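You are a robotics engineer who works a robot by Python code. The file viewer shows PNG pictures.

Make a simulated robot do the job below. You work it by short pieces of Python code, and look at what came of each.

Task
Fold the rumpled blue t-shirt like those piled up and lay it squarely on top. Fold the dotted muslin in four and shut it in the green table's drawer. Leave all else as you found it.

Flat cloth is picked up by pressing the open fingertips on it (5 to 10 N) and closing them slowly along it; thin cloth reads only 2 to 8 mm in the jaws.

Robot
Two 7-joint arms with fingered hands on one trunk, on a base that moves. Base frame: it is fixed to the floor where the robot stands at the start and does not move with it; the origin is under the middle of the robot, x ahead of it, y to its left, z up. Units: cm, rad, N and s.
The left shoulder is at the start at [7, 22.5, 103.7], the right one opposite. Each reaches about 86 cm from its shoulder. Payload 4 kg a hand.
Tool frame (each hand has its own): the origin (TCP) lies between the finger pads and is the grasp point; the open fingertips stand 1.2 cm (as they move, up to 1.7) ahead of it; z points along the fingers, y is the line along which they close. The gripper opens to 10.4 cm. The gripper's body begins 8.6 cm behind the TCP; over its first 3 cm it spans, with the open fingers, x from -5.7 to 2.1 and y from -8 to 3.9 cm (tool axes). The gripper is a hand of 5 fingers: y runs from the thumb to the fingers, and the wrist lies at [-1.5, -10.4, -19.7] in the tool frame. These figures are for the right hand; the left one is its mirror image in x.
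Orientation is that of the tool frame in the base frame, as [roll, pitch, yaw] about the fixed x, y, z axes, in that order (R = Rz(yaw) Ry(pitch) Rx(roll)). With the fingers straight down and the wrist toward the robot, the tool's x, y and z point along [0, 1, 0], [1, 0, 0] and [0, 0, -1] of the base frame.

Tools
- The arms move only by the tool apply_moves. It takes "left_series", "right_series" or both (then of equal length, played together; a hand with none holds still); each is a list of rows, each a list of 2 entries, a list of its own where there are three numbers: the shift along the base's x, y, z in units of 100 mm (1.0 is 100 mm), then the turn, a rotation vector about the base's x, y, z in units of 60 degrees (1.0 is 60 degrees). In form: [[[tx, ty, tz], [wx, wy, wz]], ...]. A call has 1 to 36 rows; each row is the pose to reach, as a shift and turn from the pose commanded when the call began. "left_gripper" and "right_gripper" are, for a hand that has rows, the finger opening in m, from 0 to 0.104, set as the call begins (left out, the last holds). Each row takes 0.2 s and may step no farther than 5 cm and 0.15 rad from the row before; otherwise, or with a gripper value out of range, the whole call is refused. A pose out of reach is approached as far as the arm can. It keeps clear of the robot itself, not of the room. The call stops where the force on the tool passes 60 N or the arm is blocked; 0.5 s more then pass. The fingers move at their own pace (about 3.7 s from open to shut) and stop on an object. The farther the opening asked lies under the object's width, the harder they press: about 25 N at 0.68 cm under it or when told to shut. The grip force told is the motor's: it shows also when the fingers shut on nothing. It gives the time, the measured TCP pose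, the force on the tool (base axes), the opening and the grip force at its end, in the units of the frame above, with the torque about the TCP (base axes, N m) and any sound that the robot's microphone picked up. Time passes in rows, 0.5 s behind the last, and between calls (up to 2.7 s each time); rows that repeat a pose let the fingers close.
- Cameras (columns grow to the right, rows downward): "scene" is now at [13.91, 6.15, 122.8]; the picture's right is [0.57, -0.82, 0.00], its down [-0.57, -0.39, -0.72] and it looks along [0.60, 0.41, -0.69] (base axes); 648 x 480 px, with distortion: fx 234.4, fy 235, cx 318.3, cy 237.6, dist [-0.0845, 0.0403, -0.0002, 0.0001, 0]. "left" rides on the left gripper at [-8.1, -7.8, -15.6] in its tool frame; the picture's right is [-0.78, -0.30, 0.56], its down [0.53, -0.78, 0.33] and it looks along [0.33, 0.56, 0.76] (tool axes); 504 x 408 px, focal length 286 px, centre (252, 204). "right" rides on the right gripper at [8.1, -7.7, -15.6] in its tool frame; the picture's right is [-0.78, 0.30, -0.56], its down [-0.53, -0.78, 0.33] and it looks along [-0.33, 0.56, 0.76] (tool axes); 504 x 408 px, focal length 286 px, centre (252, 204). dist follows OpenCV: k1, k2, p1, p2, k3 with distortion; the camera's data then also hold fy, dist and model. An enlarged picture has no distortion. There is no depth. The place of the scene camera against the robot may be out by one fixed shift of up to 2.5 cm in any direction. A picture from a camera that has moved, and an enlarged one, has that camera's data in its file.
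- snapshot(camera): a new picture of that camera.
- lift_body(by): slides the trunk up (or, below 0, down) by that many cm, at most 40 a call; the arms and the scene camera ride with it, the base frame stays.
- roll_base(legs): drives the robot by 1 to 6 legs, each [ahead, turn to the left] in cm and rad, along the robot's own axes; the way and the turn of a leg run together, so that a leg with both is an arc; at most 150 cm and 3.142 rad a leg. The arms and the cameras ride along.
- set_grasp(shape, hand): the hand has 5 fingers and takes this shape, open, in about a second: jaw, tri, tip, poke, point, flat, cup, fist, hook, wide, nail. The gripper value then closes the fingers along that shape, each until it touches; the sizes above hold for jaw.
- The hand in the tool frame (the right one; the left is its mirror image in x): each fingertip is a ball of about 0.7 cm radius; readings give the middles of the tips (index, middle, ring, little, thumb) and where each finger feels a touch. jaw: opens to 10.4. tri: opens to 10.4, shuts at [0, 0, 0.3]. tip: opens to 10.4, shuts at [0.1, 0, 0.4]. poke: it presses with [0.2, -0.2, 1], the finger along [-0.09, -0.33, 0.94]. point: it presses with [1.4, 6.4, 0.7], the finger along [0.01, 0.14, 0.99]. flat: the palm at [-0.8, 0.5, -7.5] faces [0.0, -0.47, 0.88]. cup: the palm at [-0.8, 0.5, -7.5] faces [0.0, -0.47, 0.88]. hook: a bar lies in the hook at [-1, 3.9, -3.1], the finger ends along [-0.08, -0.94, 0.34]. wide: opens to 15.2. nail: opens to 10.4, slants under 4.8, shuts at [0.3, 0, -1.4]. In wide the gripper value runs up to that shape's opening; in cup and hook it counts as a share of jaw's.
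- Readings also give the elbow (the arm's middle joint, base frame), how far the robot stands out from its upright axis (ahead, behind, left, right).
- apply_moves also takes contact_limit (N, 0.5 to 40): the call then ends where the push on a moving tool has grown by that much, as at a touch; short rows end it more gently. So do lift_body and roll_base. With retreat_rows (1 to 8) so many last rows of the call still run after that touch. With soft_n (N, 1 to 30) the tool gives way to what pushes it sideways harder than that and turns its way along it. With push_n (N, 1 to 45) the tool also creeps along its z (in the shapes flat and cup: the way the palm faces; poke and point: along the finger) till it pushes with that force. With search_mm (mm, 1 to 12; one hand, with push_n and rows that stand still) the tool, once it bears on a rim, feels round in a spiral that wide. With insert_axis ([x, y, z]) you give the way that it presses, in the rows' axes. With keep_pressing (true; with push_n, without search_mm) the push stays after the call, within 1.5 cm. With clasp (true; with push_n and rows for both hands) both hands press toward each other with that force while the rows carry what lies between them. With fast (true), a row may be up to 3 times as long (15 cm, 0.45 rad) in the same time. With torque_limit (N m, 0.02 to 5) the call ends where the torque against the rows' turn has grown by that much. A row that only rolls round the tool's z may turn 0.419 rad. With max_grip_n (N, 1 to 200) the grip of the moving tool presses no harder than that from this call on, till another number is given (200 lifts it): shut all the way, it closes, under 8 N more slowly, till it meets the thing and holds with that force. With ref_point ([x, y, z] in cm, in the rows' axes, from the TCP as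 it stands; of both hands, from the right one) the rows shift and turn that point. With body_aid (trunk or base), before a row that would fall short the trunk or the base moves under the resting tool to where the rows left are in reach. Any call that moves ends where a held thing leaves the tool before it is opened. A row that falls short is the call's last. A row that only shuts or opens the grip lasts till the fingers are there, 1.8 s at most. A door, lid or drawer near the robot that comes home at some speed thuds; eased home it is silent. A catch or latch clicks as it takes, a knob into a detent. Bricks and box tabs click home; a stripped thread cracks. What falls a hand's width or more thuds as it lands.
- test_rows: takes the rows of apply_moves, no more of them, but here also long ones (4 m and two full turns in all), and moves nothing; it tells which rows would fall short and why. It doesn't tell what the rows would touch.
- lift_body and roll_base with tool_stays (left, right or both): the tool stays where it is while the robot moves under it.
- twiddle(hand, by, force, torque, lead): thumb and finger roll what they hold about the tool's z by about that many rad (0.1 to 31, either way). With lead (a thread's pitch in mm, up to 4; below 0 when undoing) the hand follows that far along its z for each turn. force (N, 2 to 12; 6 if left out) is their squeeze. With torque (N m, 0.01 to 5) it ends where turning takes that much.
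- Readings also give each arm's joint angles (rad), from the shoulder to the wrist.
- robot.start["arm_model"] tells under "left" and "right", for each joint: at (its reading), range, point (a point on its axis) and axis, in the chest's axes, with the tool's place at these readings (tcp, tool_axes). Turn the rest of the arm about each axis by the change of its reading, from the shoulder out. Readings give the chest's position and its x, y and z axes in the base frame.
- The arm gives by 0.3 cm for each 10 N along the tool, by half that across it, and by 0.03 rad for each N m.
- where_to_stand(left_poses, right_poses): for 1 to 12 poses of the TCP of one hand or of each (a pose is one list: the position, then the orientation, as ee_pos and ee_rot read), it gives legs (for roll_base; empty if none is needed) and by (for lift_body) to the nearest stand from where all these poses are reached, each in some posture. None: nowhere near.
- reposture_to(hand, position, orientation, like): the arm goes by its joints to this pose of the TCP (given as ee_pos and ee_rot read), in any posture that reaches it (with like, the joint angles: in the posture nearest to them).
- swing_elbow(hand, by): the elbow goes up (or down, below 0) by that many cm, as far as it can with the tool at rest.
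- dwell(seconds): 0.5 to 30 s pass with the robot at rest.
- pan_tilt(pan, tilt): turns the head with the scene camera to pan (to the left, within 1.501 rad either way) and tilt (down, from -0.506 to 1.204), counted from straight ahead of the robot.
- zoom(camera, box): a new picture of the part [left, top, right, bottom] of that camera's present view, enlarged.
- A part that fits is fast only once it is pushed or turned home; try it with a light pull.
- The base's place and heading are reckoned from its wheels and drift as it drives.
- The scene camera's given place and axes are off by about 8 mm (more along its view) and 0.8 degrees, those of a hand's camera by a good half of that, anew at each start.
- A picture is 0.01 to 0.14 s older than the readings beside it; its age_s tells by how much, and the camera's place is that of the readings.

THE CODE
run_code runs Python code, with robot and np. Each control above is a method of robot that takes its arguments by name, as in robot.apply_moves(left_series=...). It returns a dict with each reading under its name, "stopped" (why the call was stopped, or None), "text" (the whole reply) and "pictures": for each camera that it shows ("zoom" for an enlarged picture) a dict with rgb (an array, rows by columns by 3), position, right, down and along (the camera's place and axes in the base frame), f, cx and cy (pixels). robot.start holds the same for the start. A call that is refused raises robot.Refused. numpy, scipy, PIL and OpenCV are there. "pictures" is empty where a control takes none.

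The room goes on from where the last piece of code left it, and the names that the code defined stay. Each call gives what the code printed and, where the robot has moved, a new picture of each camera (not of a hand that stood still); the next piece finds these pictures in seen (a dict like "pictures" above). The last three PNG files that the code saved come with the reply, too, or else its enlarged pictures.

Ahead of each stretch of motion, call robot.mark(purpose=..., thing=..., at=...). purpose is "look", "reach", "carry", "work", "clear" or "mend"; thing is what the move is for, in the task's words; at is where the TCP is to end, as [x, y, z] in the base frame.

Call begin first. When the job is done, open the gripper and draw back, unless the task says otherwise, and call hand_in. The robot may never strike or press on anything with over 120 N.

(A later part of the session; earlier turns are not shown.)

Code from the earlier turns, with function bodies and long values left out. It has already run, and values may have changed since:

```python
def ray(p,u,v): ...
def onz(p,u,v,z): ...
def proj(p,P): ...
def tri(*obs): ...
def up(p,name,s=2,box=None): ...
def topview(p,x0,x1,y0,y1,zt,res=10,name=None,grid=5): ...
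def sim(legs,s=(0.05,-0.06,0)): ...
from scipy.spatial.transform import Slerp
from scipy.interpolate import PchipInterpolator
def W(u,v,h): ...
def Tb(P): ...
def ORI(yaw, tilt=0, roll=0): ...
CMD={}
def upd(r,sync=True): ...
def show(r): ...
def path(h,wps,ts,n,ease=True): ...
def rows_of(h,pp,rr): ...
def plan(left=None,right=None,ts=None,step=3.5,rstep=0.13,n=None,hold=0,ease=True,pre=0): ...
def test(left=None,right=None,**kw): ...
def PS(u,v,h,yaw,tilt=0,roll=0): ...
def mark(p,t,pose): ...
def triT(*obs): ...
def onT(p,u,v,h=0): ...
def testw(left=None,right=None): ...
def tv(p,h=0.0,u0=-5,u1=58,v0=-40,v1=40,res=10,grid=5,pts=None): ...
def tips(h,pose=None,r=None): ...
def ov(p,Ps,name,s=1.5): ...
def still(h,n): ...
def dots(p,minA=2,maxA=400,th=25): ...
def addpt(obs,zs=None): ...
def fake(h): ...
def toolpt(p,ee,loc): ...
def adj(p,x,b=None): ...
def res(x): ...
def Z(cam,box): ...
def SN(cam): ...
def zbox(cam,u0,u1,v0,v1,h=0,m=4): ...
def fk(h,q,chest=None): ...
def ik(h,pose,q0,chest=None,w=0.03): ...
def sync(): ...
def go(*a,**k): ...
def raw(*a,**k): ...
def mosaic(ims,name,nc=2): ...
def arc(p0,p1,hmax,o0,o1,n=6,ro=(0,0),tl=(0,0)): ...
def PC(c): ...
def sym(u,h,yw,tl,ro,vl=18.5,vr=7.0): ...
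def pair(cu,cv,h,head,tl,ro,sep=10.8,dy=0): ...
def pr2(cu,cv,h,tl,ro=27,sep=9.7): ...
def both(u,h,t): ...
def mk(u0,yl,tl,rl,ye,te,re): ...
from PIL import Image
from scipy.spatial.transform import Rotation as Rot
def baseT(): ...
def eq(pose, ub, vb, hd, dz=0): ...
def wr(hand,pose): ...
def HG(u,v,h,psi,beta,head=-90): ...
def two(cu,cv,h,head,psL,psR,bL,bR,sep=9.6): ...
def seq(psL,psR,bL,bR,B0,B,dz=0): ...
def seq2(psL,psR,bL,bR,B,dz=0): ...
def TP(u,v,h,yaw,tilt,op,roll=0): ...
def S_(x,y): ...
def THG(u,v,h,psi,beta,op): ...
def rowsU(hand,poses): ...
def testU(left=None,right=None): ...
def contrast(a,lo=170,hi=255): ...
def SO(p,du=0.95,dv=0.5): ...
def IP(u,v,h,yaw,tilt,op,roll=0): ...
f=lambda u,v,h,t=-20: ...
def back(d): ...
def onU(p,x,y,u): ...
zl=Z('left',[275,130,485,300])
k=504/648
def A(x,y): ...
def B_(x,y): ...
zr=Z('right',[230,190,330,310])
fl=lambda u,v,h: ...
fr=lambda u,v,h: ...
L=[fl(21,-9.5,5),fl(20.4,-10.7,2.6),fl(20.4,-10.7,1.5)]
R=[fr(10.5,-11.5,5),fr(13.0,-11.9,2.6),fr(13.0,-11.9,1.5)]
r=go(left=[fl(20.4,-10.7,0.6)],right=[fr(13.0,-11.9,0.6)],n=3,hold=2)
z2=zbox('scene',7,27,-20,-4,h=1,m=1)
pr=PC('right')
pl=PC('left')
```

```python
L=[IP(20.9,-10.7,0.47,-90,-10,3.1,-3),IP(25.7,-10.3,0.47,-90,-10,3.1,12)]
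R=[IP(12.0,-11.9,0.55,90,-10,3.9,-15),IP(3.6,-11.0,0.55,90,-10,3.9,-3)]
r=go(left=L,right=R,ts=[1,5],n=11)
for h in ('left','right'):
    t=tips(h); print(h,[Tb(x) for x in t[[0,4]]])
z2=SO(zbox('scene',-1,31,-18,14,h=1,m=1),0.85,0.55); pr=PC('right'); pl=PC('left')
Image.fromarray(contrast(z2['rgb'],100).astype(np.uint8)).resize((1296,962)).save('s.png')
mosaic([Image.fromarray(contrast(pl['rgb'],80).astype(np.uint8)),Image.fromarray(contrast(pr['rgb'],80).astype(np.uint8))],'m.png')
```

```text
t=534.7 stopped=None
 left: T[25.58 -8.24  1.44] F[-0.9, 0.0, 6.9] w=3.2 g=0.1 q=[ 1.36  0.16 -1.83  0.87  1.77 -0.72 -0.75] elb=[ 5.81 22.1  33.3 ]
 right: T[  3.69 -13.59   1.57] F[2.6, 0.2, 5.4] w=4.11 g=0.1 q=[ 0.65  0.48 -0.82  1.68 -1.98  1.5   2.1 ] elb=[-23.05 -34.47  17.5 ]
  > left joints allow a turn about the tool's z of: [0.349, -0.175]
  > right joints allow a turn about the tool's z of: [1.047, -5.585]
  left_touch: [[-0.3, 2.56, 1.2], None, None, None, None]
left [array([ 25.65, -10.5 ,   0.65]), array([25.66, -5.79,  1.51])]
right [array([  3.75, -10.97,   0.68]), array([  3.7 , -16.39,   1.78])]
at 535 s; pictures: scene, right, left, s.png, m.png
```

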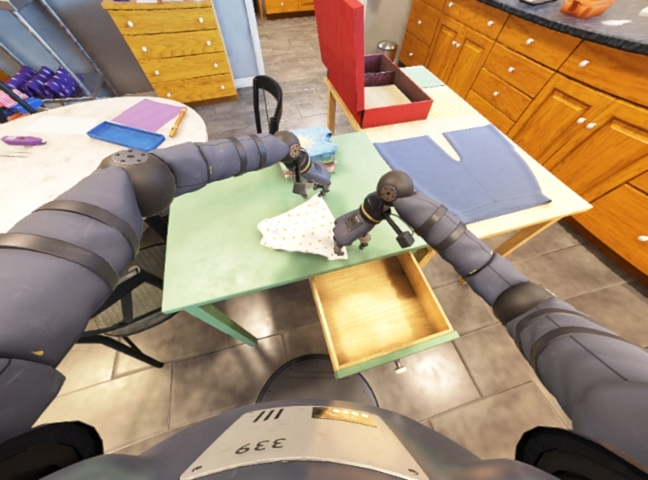

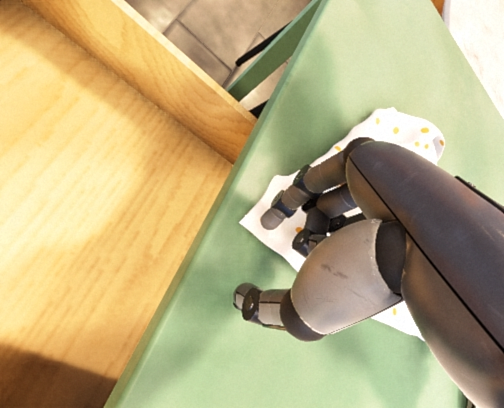

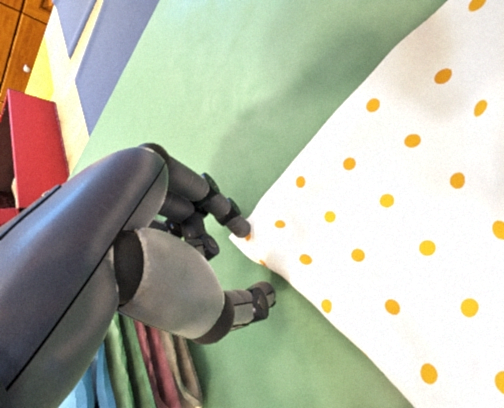

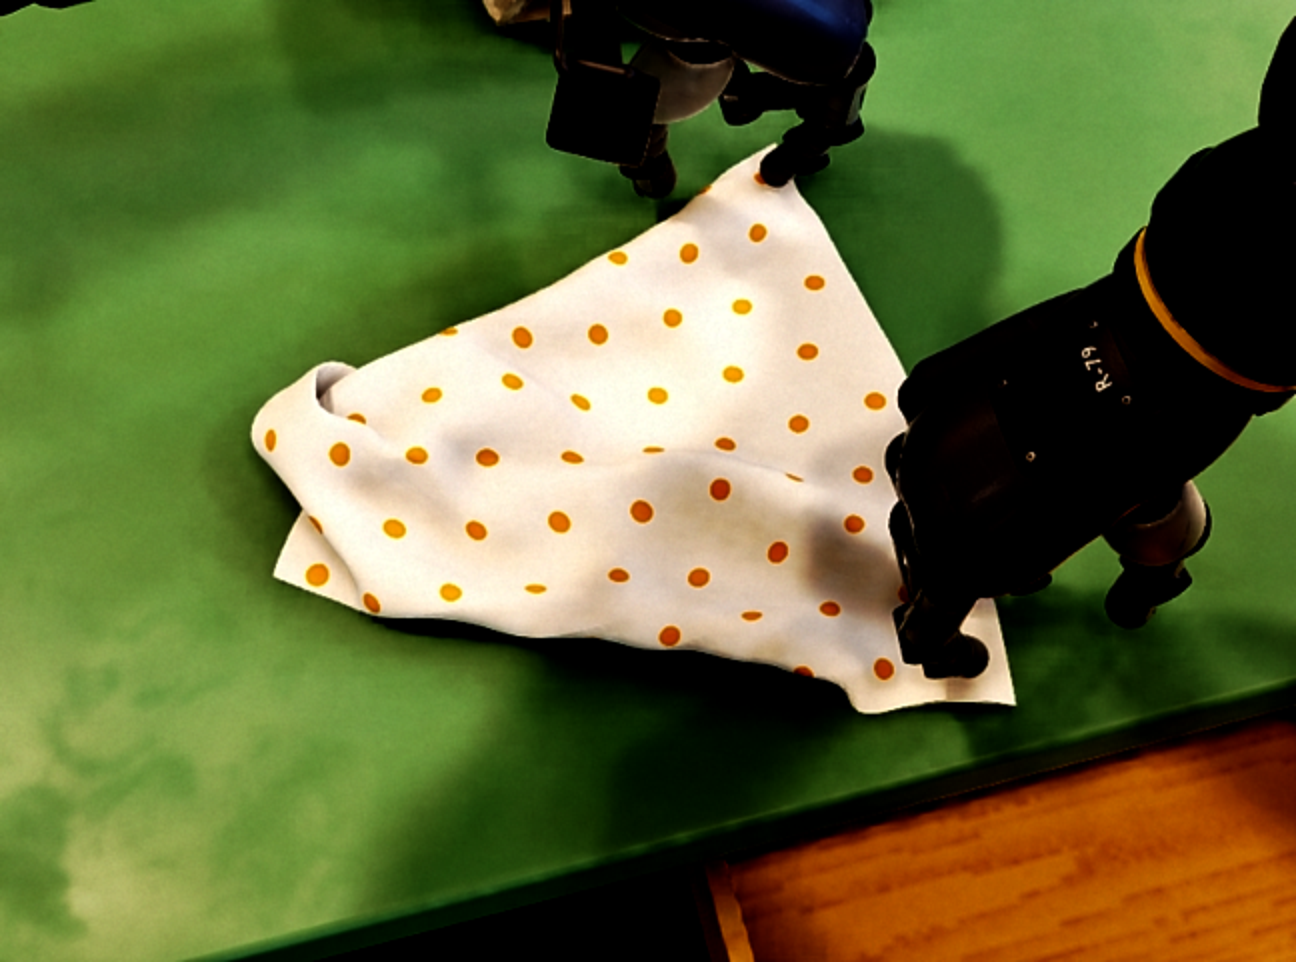

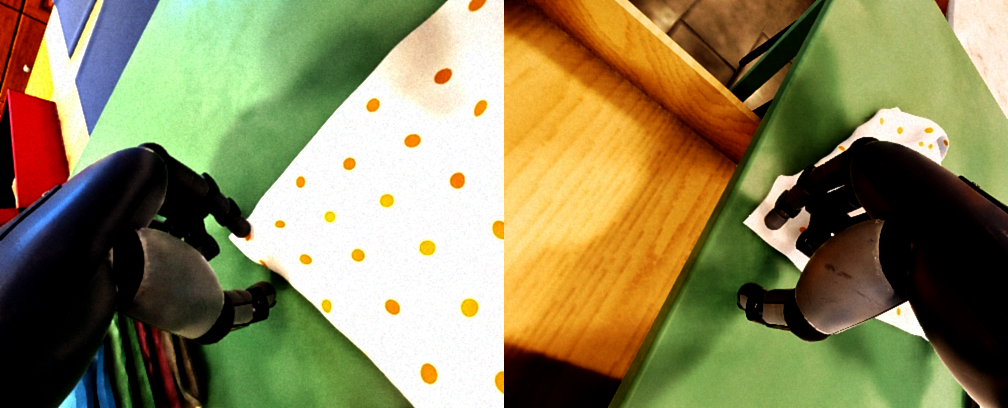

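```python
a=tv(z2,0.2,-1,31,-18,14,res=22,grid=1); b_=tv(pl,0.1,15,31,-18,-2,res=32,grid=1); c=tv(pr,0.1,-1,15,-18,-2,res=32,grid=1)
mosaic([Image.fromarray(contrast(np.array(x),80).astype(np.uint8)) for x in (b_,c)],'m.png')
Image.fromarray(contrast(np.array(a),80).astype(np.uint8)).save('b.png')
```

```text
at 535 s; pictures: m.png, b.png
```

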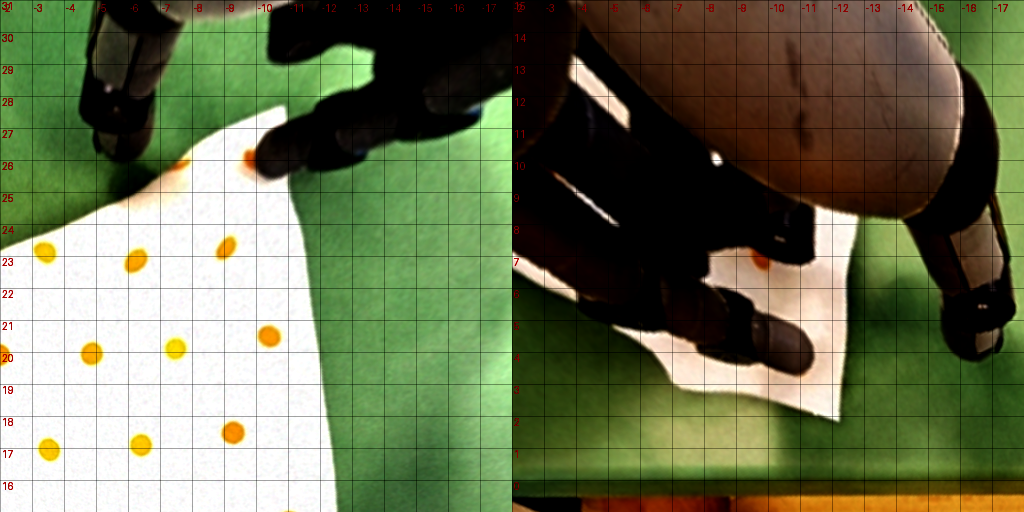

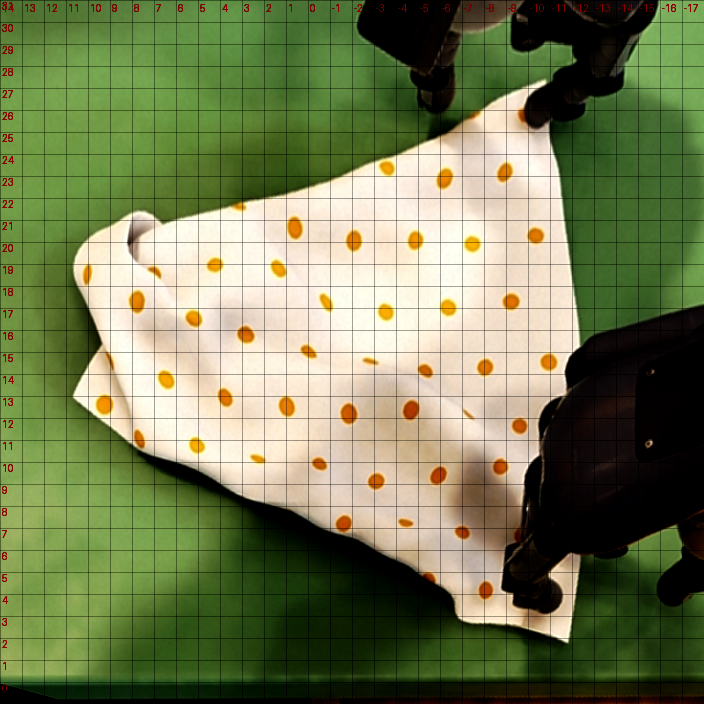

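```python
pL=PS(24.7,-9.35,0.92,-90,0,10); pR=PS(4.8,-9.4,0.95,90,1.5,0)
testU(left=[pL,PS(24.7,-13,25.5,-90,0,5),PS(24.7,0.5,11,-90,0,5),PS(24.7,-9,2,-90,-10,10)],right=[pR,PS(4.3,-13,25.5,90,0,0),PS(4.3,0.5,11,90,0,0),PS(4.3,-9,2,90,10,0)])
L=[PS(25.4,-8.4,2.8,-90,-7,12),PS(24.7,-9.35,2.4,-90,-1,10),pL]
R=[PS(3.9,-13,3.0,90,-7,-2),PS(4.8,-9.5,2.7,90,1,0),pR]
mark('reach','dotted muslin: right corners',pL)
r=go(left=L,right=R,ts=[1,2.6,3.6],n=10,lg=3.4,rg=3.7)
for h in ('left','right'):
    t=tips(h); print(h,[Tb(x) for x in t[[0,4]]], np.linalg.norm(t[0]-t[4]))
r=raw(['left','right'],9,lg=0,rg=0,push_n=9,max_grip_n=20)
for h in ('left','right'):
    t=tips(h); print(h,[Tb(x) for x in t[[0,4]]], np.linalg.norm(t[0]-t[4]))
mosaic([Image.fromarray(Z('left',[190,200,350,330])['rgb']),Image.fromarray(Z('right',[170,190,330,320])['rgb'])],'m.png')
```

```text
every row is in reach
t=537.0 stopped=None
 left: T[24.75 -9.25  1.02] F[1.1, -1.0, 3.8] w=3.35 g=0.0 q=[ 1.28  0.23 -1.72  0.93  1.81 -0.63 -0.84] elb=[ 5.57 24.66 31.2 ]
 right: T[ 4.73 -9.37  1.15] F[0.9, -1.4, 7.1] w=3.89 g=0.1 q=[ 0.63  0.39 -0.78  1.53 -1.83  1.46  2.02] elb=[-21.98 -31.99  16.5 ]
  > left joints allow a turn about the tool's z of: [0.524, -0.175]
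  > right joints allow a turn about the tool's z of: [1.222, -5.76]
  left_touch: [[-0.15, 2.54, 1.29], None, None, None, None]
left [array([ 24.81, -11.61,   0.6 ]), array([24.83, -6.78,  0.81])] 4.832814914726197
right [array([ 4.68, -6.72,  0.82]), array([  4.79, -12.09,   0.7 ])] 5.370270011833672
t=541.1 stopped=None
 left: T[24.76 -9.34  1.03] F[-2.3, 0.2, 10.5] w=0.0 g=20.0 q=[ 1.28  0.23 -1.71  0.92  1.81 -0.63 -0.85] elb=[ 5.54 24.46 31.  ]
 right: T[ 4.67 -9.37  1.19] F[2.5, -1.1, 7.5] w=0.0 g=20.4 q=[ 0.64  0.39 -0.78  1.53 -1.83  1.46  2.02] elb=[-21.88 -32.01  16.5 ]
  > left joints allow a turn about the tool's z of: [0.524, -0.175]
  > right joints allow a turn about the tool's z of: [1.222, -5.76]
  left_touch: [[-0.42, 1.0, 1.19], None, None, None, [-0.28, -1.34, 1.34]]
left [array([24.76, -9.96,  0.58]), array([24.86, -8.48,  0.76])] 1.4932514858522719
right [array([ 4.48, -8.96,  0.81]), array([  4.67, -10.35,   0.76])] 1.4017489076150573
at 541 s; pictures: scene, right, left, m.png
```

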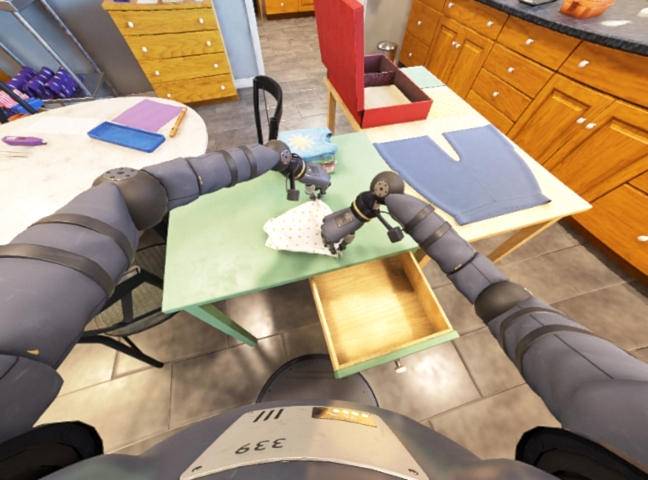

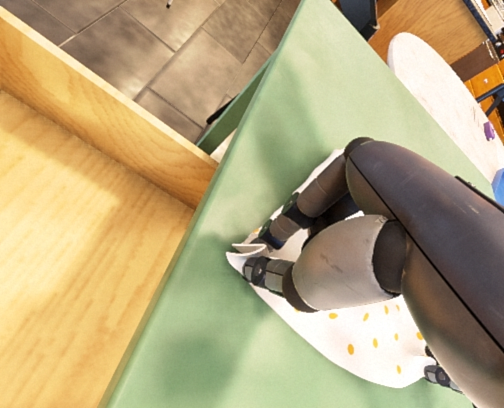

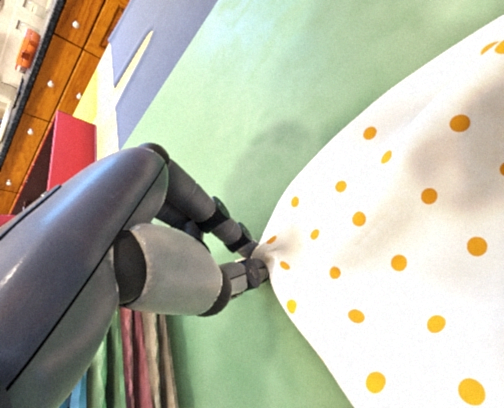

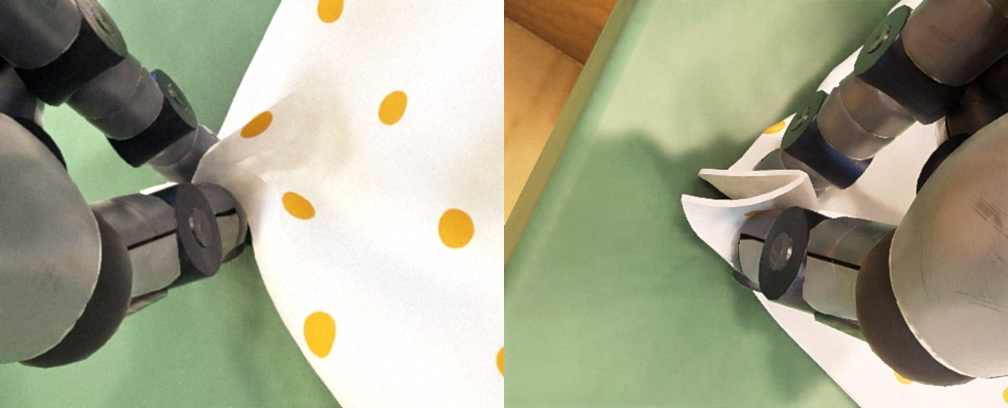

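```python
L=[PS(24.6,-9,5,-90,0,10),PS(24.5,-8.5,17,-90,0,7),PS(24.5,-11,27,-90,0,5)]
R=[PS(4.8,-9,5,90,0,0),PS(4.8,-8.5,17,90,0,0),PS(4.8,-11,27,90,0,0)]
mark('mend','dotted muslin: shake it out flat',L[-1])
r=go(left=L,right=R,ts=[1,2.4,3.6],n=13)
z2=SO(zbox('scene',-2,32,-22,0,h=13,m=5),0.85,0.55); pr=PC('right'); pl=PC('left')
Image.fromarray(contrast(z2['rgb'],60).astype(np.uint8)).resize((1296,962)).save('s.png')
mosaic([Image.fromarray(contrast(pl['rgb'],60).astype(np.uint8)),Image.fromarray(contrast(pr['rgb'],60).astype(np.uint8))],'m.png')
```

```text
t=544.2 stopped=None
 left: T[ 24.59 -10.88  26.73] F[1.2, -0.4, -1.5] w=0.0 g=9.0 q=[ 1.69  0.26 -1.61  1.02  1.97 -1.04 -0.64] elb=[ 6.84 25.08 44.6 ]
 right: T[  4.8  -11.05  26.83] F[1.0, 0.6, 0.0] w=0.0 g=20.4 q=[ 1.13  0.46 -0.75  1.71 -1.46  1.72  2.46] elb=[-14.54 -36.4   29.1 ]
  > left joints allow a turn about the tool's z of: [0.524, -2.443]
  > right joints allow a turn about the tool's z of: [0.524, -5.411]
at 545 s; pictures: scene, right, left, s.png, m.png
```

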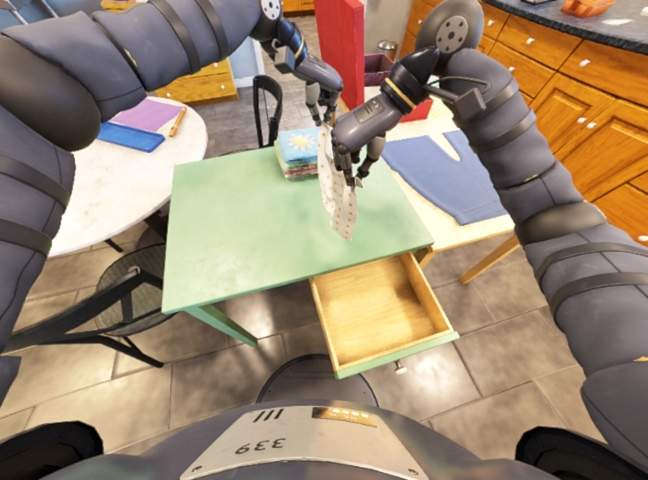

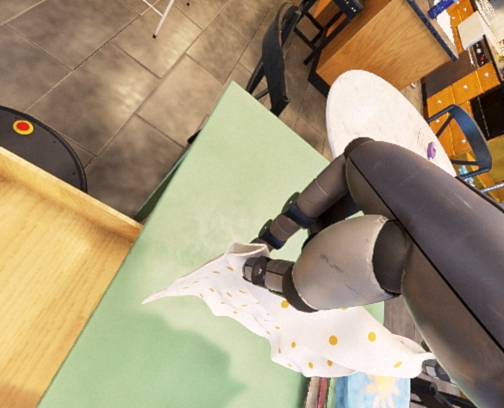

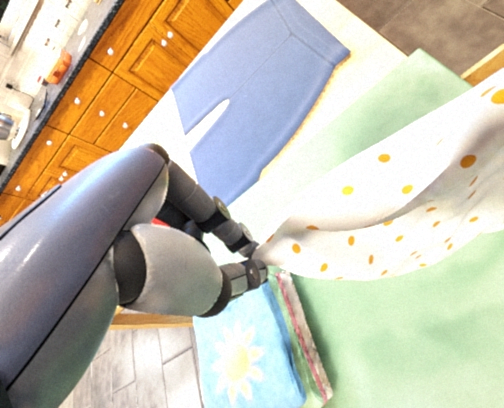

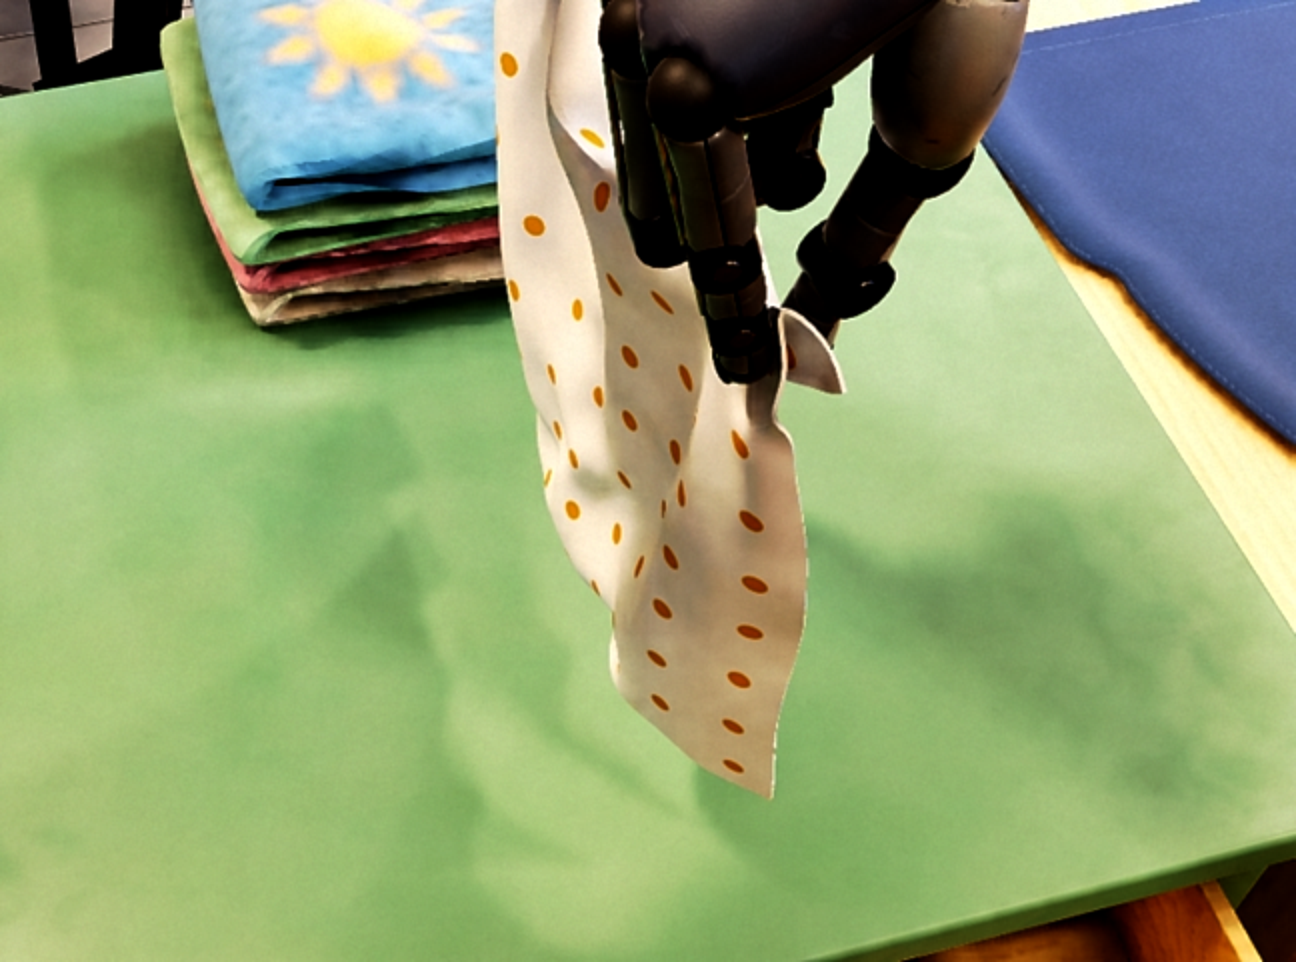

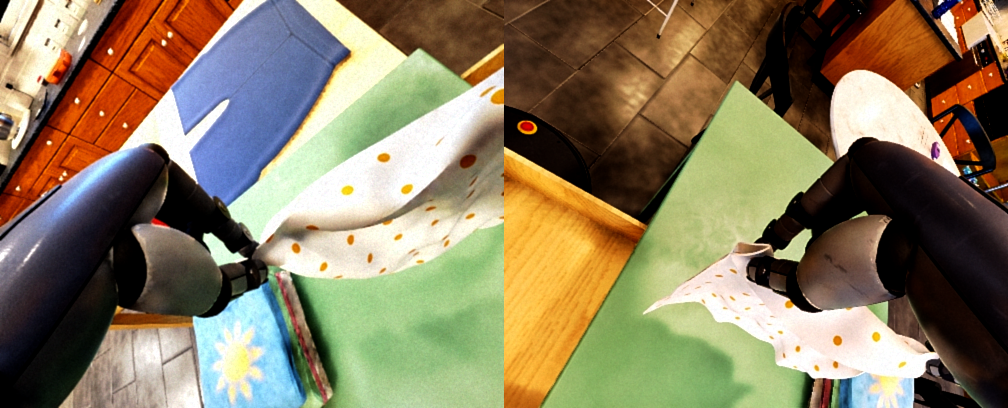

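```python
import inspect
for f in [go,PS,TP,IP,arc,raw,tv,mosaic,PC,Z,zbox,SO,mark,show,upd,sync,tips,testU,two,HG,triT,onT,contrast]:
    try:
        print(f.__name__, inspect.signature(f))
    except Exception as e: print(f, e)
s=PC('scene'); l=PC('left'); r_=PC('right')
mosaic([s['rgb'],l['rgb'],r_['rgb']],'now.png')
for hnd in ['left','right']:
    print(hnd,[np.round(Tb(p),1) for p in tips(hnd)])
```

```text
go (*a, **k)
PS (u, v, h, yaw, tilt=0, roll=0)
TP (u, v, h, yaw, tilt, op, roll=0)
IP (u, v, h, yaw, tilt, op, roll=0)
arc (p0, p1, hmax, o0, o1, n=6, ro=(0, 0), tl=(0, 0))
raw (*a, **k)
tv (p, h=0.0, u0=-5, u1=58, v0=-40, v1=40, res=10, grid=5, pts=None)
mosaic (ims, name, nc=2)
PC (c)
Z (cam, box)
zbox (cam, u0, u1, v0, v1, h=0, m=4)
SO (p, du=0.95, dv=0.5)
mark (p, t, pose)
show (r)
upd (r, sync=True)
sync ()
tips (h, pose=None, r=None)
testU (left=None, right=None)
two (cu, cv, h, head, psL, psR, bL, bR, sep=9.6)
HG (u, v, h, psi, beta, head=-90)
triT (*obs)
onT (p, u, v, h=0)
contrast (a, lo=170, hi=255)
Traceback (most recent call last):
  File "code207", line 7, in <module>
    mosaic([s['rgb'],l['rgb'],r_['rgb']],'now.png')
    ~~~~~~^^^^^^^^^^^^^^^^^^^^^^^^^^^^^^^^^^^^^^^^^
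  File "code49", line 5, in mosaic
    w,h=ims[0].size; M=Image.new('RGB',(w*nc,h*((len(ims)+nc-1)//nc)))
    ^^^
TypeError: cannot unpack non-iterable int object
at 547 s; pictures: none, as the robot has not moved
```

```python
from PIL import Image
s=PC('scene'); l=PC('left'); r_=PC('right')
Image.fromarray(s['rgb']).resize((1296,960),Image.LANCZOS).save('s.png')
mosaic([Image.fromarray(l['rgb']),Image.fromarray(r_['rgb'])],'now.png')
for hnd in ['left','right']:
    print(hnd,[np.round(Tb(p),1) for p in tips(hnd)])
```

```text
left [array([ 24.4, -11.5,  26.3]), array([ 24.9, -10.7,  32.7]), array([ 26.6, -10.5,  33.6]), array([ 27.7, -10.2,  34.1]), array([ 24.6, -10. ,  26.3])]
right [array([  4.6, -10.6,  26.4]), array([  5.7, -11.3,  32.7]), array([  7.4, -11.5,  33.3]), array([  8.6, -11.7,  33.8]), array([  4.8, -12. ,  26.4])]
at 548 s; pictures: s.png, now.png
```

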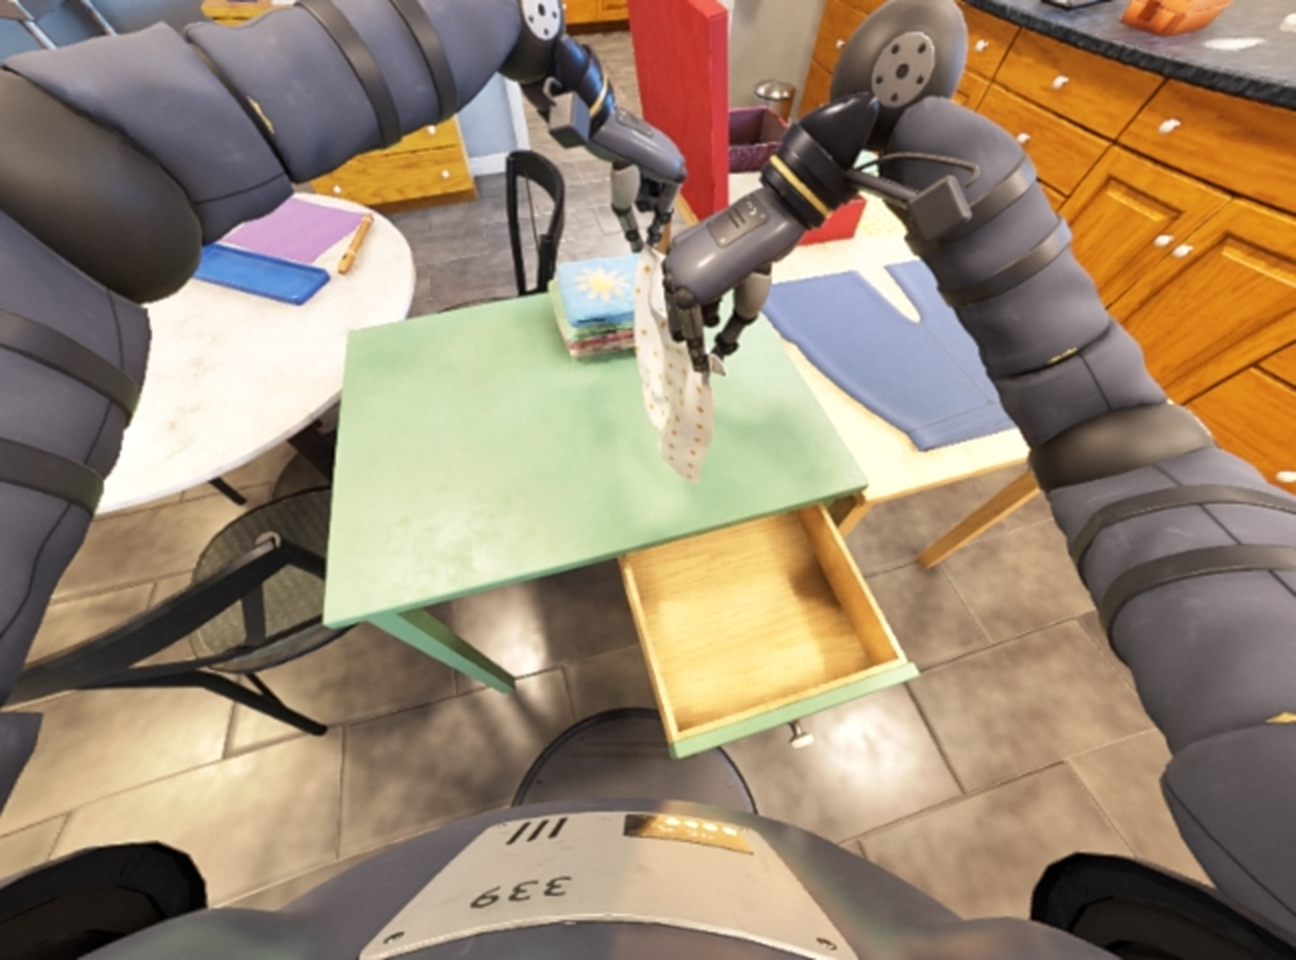

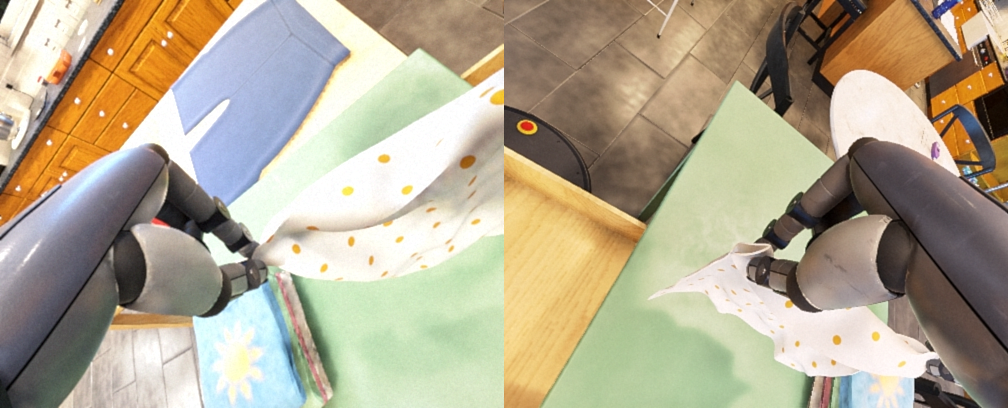

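```python
path=[(-10.6,24.3),(-8.6,21.3),(-5.6,18.0),(-2.6,14.7),(0.5,11.3)]
Lp=[PS(24.6,v,h,-90,0,5) for v,h in path]
Rp=[PS(4.8,v,h,90,0,0) for v,h in path]
print(testU(left=Lp,right=Rp))
mark('work','dotted muslin',Lp[-1])
r=go(left=Lp,right=Rp,ts=[1,2,3,4,5],n=20)
for hnd in ['left','right']:
    print(hnd,[np.round(Tb(p),1) for p in tips(hnd)])
```

```text
every row is in reach
None
Traceback (most recent call last):
  File "code209", line 6, in <module>
    r=go(left=Lp,right=Rp,ts=[1,2,3,4,5],n=20)
  File "code41", line 9, in go
    r=_go2(*a,**k); sync(); return r
  File "code15", line 11, in go
    out,hs=plan(left,right,**pk)
           ~~~~^^^^^^^^^^^^^^^^^
  File "code12", line 54, in plan
    pp,rr=path(h,w,ts,k,ease)
          ~~~~^^^^^^^^^^^^^^^
TypeError: 'list' object is not callable
at 548 s; pictures: scene
```

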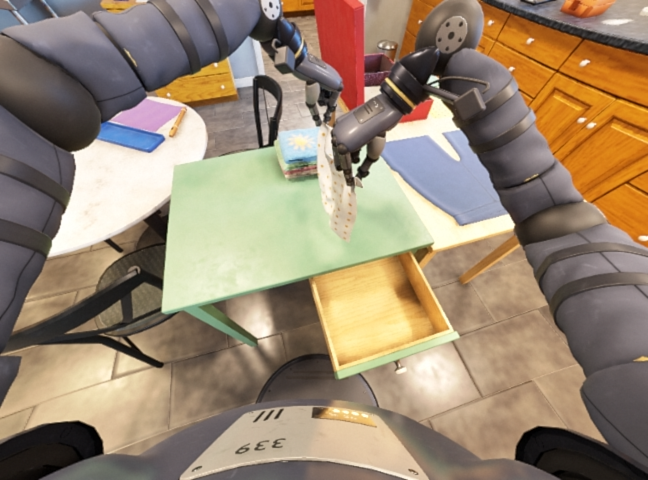

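```python
import linecache
def path(h,wps,ts,n,ease=True):
    p0,r0=CMD[h]
    P=np.array([p0]+[w[0] for w in wps]); Rs=Rot.concatenate([r0]+[w[1] for w in wps])
    T=np.array([0]+list(ts),float); T/=T[-1]
    s=np.arange(1,n+1)/n
    if ease: s=0.5*s+0.5*(0.5-0.5*np.cos(np.pi*s))
    s=np.clip(s,0,1)
    pp=PchipInterpolator(T,P)(s); rr=Slerp(T,Rs)(s)
    return pp,rr
print(Tb(CMD['left'][0]),Tb(CMD['right'][0]))
mark('work','dotted muslin',Lp[-1])
r=go(left=Lp,right=Rp,ts=[0.8,1.8,2.8,3.8,4.8],n=20)
for hnd in ['left','right']:
    print(hnd,[np.round(Tb(p),1) for p in tips(hnd)[[0,4]]])
Za=Z('scene',[240,110,400,260])
```

```text
[ 24.59 -10.88  26.73] [  4.8  -11.05  26.83]
t=552.5 stopped=None
 left: T[24.61  0.54 11.29] F[1.0, -1.5, 1.0] w=0.0 g=9.3 q=[ 1.44  0.56 -1.66  1.27  1.9  -0.83 -0.8 ] elb=[ 5.88 35.22 36.9 ]
 right: T[ 4.87  0.56 11.21] F[0.9, -0.3, 2.0] w=0.0 g=19.9 q=[ 0.9   0.29 -1.    1.68 -1.79  1.43  2.44] elb=[-15.07 -30.26  21.6 ]
  > left joints allow a turn about the tool's z of: [1.047, -0.349]
  > right joints allow a turn about the tool's z of: [0.873, -5.76]
left [array([24.4, -0.1, 10.9]), array([24.6,  1.5, 10.9])]
right [array([ 4.7,  1. , 10.8]), array([ 4.9, -0.4, 10.8])]
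at 553 s; pictures: scene, right, left, 879_zoom.png
```

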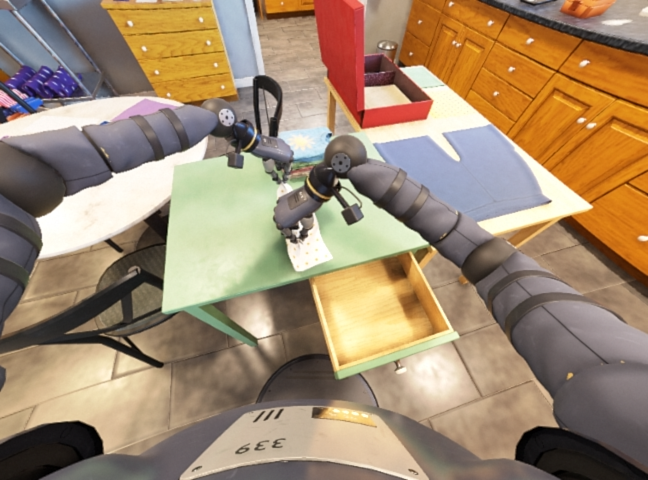

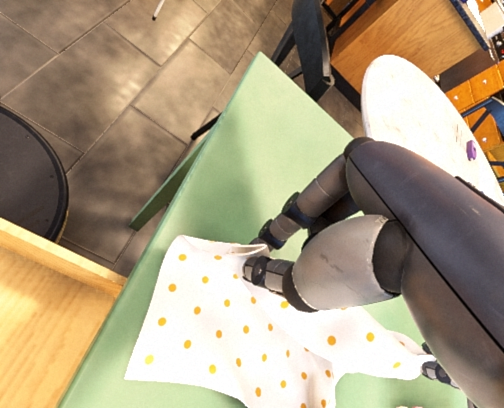

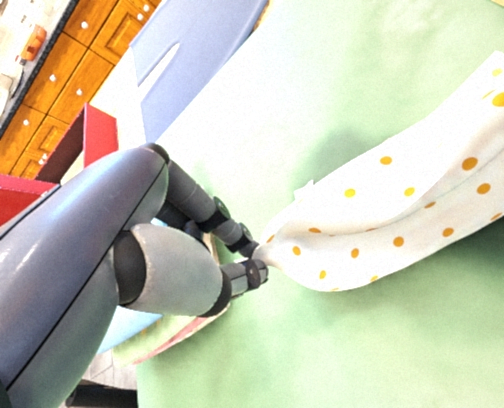

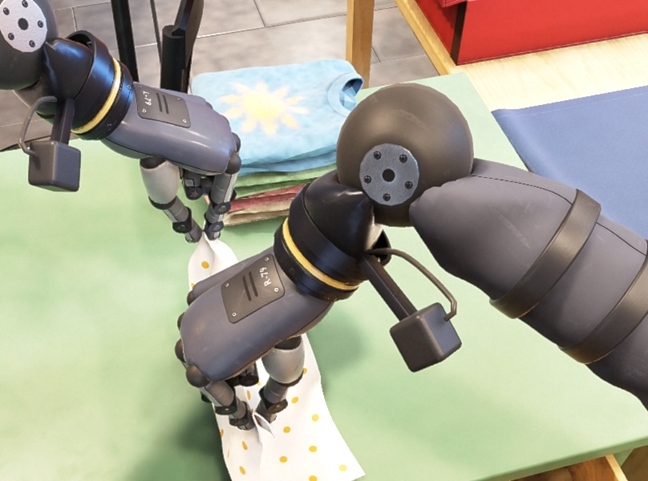

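```python
s=PC('scene'); l=PC('left'); r_=PC('right')
Zs=Z('scene',[260,170,360,290])
a=tv(SO(Zs,0.85,0.55),0.1,-4,34,-22,10,14,2)
b=tv(r_,0.1,-4,34,-22,10,14,2)
c=tv(l,0.1,-4,34,-22,10,14,2)
print(type(a))
mosaic([a,b,c],'m.png',3)
Image.fromarray(Zs['rgb']).save('zs.png')
print(onT(r_,124,379,.1),onT(r_,178,236,.1),onT(l,312,180,.1),onT(l,295,192,.1))
```

```text
<class 'PIL.Image.Image'>
[ 3.16 -8.87  0.1 ] [1.82 3.19 0.1 ] [21.31 -8.69  0.1 ] [23.59 -8.74  0.1 ]
at 553 s; pictures: m.png, zs.png
```

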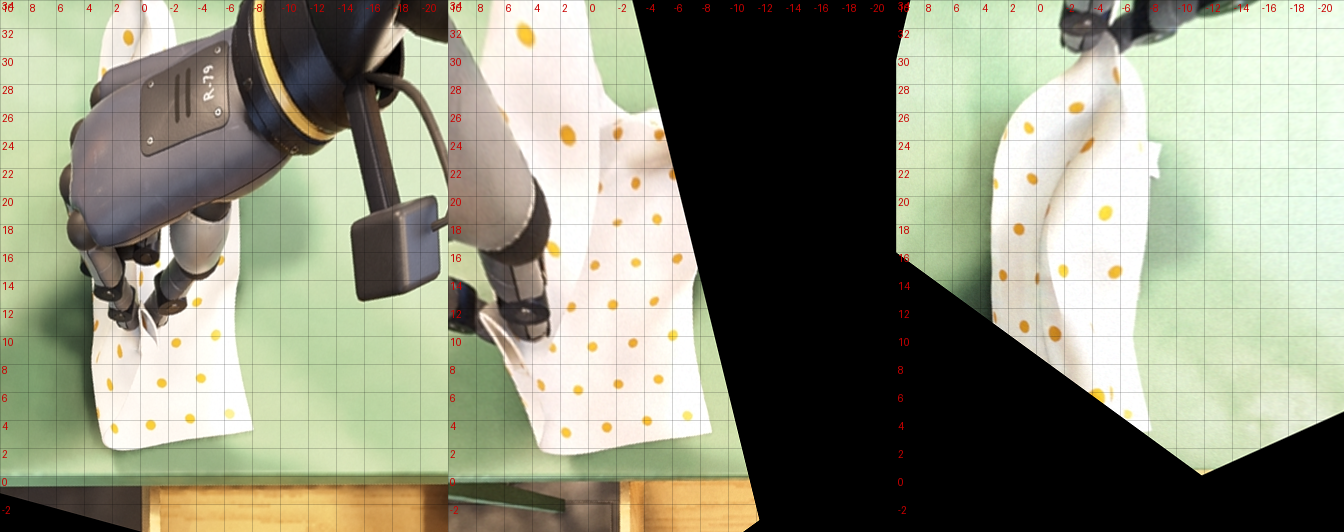

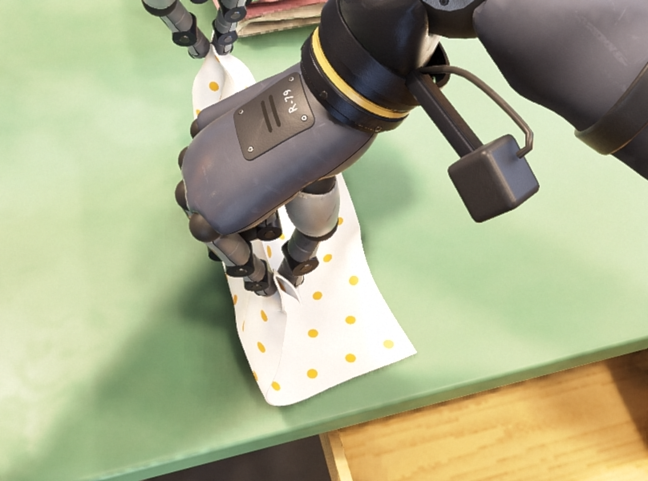

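```python
Zr=Z('right',[270,300,420,408]); Zl=Z('left',[240,130,380,260])
def cv(z,lo=150): return Image.fromarray(contrast(z['rgb'],lo).astype('uint8'))
mosaic([cv(Zr,120)],'a.png',1); mosaic([cv(Zl,150)],'b.png',1)
```

```text
at 553 s; pictures: a.png, b.png
```

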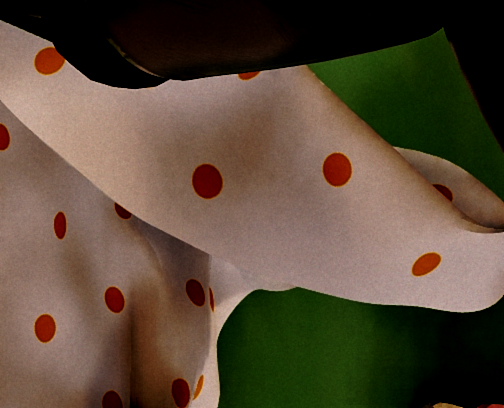

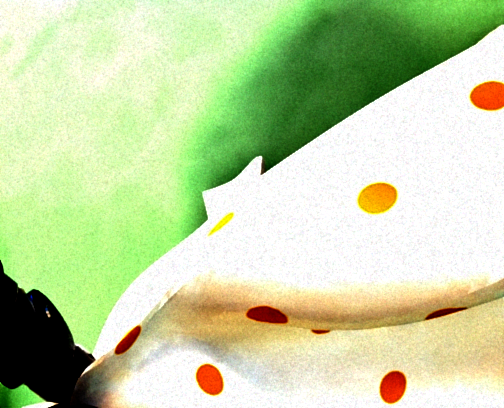

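```python
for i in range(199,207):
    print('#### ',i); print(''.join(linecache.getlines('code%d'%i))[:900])
Zr=Z('right',[160,200,460,408]); Zl=Z('left',[230,40,504,300])
mosaic([cv(Zr,120)],'a.png',1); mosaic([cv(Zl,150)],'b.png',1)
```

```text
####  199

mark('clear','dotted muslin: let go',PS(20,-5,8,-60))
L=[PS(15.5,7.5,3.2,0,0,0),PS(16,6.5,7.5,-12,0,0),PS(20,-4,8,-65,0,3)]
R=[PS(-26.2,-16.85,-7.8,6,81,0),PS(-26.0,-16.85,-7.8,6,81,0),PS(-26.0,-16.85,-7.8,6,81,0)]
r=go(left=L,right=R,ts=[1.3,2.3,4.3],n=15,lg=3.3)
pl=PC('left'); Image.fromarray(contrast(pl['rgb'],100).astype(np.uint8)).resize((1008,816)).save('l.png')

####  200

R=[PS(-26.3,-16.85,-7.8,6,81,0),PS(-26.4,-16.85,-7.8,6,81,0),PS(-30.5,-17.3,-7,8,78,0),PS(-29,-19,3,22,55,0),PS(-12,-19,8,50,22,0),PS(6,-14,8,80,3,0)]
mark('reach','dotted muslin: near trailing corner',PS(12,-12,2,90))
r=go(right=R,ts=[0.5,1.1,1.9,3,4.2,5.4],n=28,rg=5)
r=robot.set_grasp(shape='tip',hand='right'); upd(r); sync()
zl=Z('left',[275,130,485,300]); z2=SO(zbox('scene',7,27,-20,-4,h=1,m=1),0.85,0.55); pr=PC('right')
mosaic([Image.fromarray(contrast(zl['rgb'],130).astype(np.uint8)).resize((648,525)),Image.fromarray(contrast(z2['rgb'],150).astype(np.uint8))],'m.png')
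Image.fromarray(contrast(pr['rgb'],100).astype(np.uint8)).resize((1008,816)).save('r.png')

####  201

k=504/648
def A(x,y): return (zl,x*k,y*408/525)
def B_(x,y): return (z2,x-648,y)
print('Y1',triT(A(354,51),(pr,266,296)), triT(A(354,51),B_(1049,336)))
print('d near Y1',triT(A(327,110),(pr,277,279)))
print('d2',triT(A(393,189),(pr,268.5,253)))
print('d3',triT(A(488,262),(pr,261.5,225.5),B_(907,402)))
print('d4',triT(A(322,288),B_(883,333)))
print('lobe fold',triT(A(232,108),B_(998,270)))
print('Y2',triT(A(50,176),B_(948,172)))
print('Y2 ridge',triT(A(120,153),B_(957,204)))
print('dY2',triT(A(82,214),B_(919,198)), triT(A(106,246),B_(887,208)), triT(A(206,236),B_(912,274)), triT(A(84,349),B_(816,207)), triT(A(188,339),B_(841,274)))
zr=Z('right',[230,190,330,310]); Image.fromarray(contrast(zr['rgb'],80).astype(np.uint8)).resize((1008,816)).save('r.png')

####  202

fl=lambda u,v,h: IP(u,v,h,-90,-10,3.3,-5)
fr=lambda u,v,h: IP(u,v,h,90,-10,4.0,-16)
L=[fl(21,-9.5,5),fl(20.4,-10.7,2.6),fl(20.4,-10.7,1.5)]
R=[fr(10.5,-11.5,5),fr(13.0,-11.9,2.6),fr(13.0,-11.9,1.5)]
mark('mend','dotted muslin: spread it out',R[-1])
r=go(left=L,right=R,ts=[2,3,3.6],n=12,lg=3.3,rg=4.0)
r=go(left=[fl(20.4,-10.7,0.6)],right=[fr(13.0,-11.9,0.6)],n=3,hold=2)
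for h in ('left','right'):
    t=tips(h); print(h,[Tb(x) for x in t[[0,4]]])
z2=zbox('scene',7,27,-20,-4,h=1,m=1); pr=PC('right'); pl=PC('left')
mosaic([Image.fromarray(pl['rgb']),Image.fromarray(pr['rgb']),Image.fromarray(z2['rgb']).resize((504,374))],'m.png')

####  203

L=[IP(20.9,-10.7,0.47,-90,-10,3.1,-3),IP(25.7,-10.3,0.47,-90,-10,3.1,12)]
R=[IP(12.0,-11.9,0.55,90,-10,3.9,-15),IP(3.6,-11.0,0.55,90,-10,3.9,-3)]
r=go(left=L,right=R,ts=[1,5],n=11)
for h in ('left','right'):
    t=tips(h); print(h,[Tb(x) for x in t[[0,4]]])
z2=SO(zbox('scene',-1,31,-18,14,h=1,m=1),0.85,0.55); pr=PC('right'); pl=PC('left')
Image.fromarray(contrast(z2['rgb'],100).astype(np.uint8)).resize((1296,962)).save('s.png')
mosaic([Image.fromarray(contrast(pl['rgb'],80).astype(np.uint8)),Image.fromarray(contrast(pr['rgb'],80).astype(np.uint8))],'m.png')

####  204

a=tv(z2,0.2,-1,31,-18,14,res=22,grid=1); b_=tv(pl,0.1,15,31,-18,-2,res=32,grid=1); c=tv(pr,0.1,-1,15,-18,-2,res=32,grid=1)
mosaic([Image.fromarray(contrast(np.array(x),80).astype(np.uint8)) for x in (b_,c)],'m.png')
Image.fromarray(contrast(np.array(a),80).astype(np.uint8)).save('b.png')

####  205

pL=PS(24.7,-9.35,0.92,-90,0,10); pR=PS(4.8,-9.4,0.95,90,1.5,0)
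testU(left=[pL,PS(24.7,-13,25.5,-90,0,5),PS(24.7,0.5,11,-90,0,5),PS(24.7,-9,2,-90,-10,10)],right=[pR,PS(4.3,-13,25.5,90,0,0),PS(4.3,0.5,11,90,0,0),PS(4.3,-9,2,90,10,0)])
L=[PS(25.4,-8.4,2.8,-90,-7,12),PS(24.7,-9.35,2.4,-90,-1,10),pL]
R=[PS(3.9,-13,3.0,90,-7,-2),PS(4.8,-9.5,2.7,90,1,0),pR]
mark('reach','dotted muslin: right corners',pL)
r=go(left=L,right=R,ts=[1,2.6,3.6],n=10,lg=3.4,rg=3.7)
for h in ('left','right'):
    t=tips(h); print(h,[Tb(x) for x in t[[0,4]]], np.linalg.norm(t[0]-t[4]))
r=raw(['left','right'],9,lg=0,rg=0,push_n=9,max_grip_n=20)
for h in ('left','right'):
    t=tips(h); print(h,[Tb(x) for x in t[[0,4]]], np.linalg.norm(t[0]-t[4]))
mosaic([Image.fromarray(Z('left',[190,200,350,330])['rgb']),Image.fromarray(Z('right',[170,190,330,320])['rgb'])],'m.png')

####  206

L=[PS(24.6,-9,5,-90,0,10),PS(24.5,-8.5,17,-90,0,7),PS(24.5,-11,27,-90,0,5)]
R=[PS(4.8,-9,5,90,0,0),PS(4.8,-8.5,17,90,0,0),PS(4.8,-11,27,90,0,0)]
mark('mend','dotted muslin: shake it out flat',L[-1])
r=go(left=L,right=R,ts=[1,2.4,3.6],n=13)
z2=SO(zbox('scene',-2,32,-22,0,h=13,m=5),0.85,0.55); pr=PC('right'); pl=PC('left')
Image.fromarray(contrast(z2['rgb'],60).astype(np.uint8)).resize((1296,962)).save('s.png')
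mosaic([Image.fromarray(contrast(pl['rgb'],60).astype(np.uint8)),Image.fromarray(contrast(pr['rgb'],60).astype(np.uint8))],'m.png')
at 553 s; pictures: a.png, b.png
```

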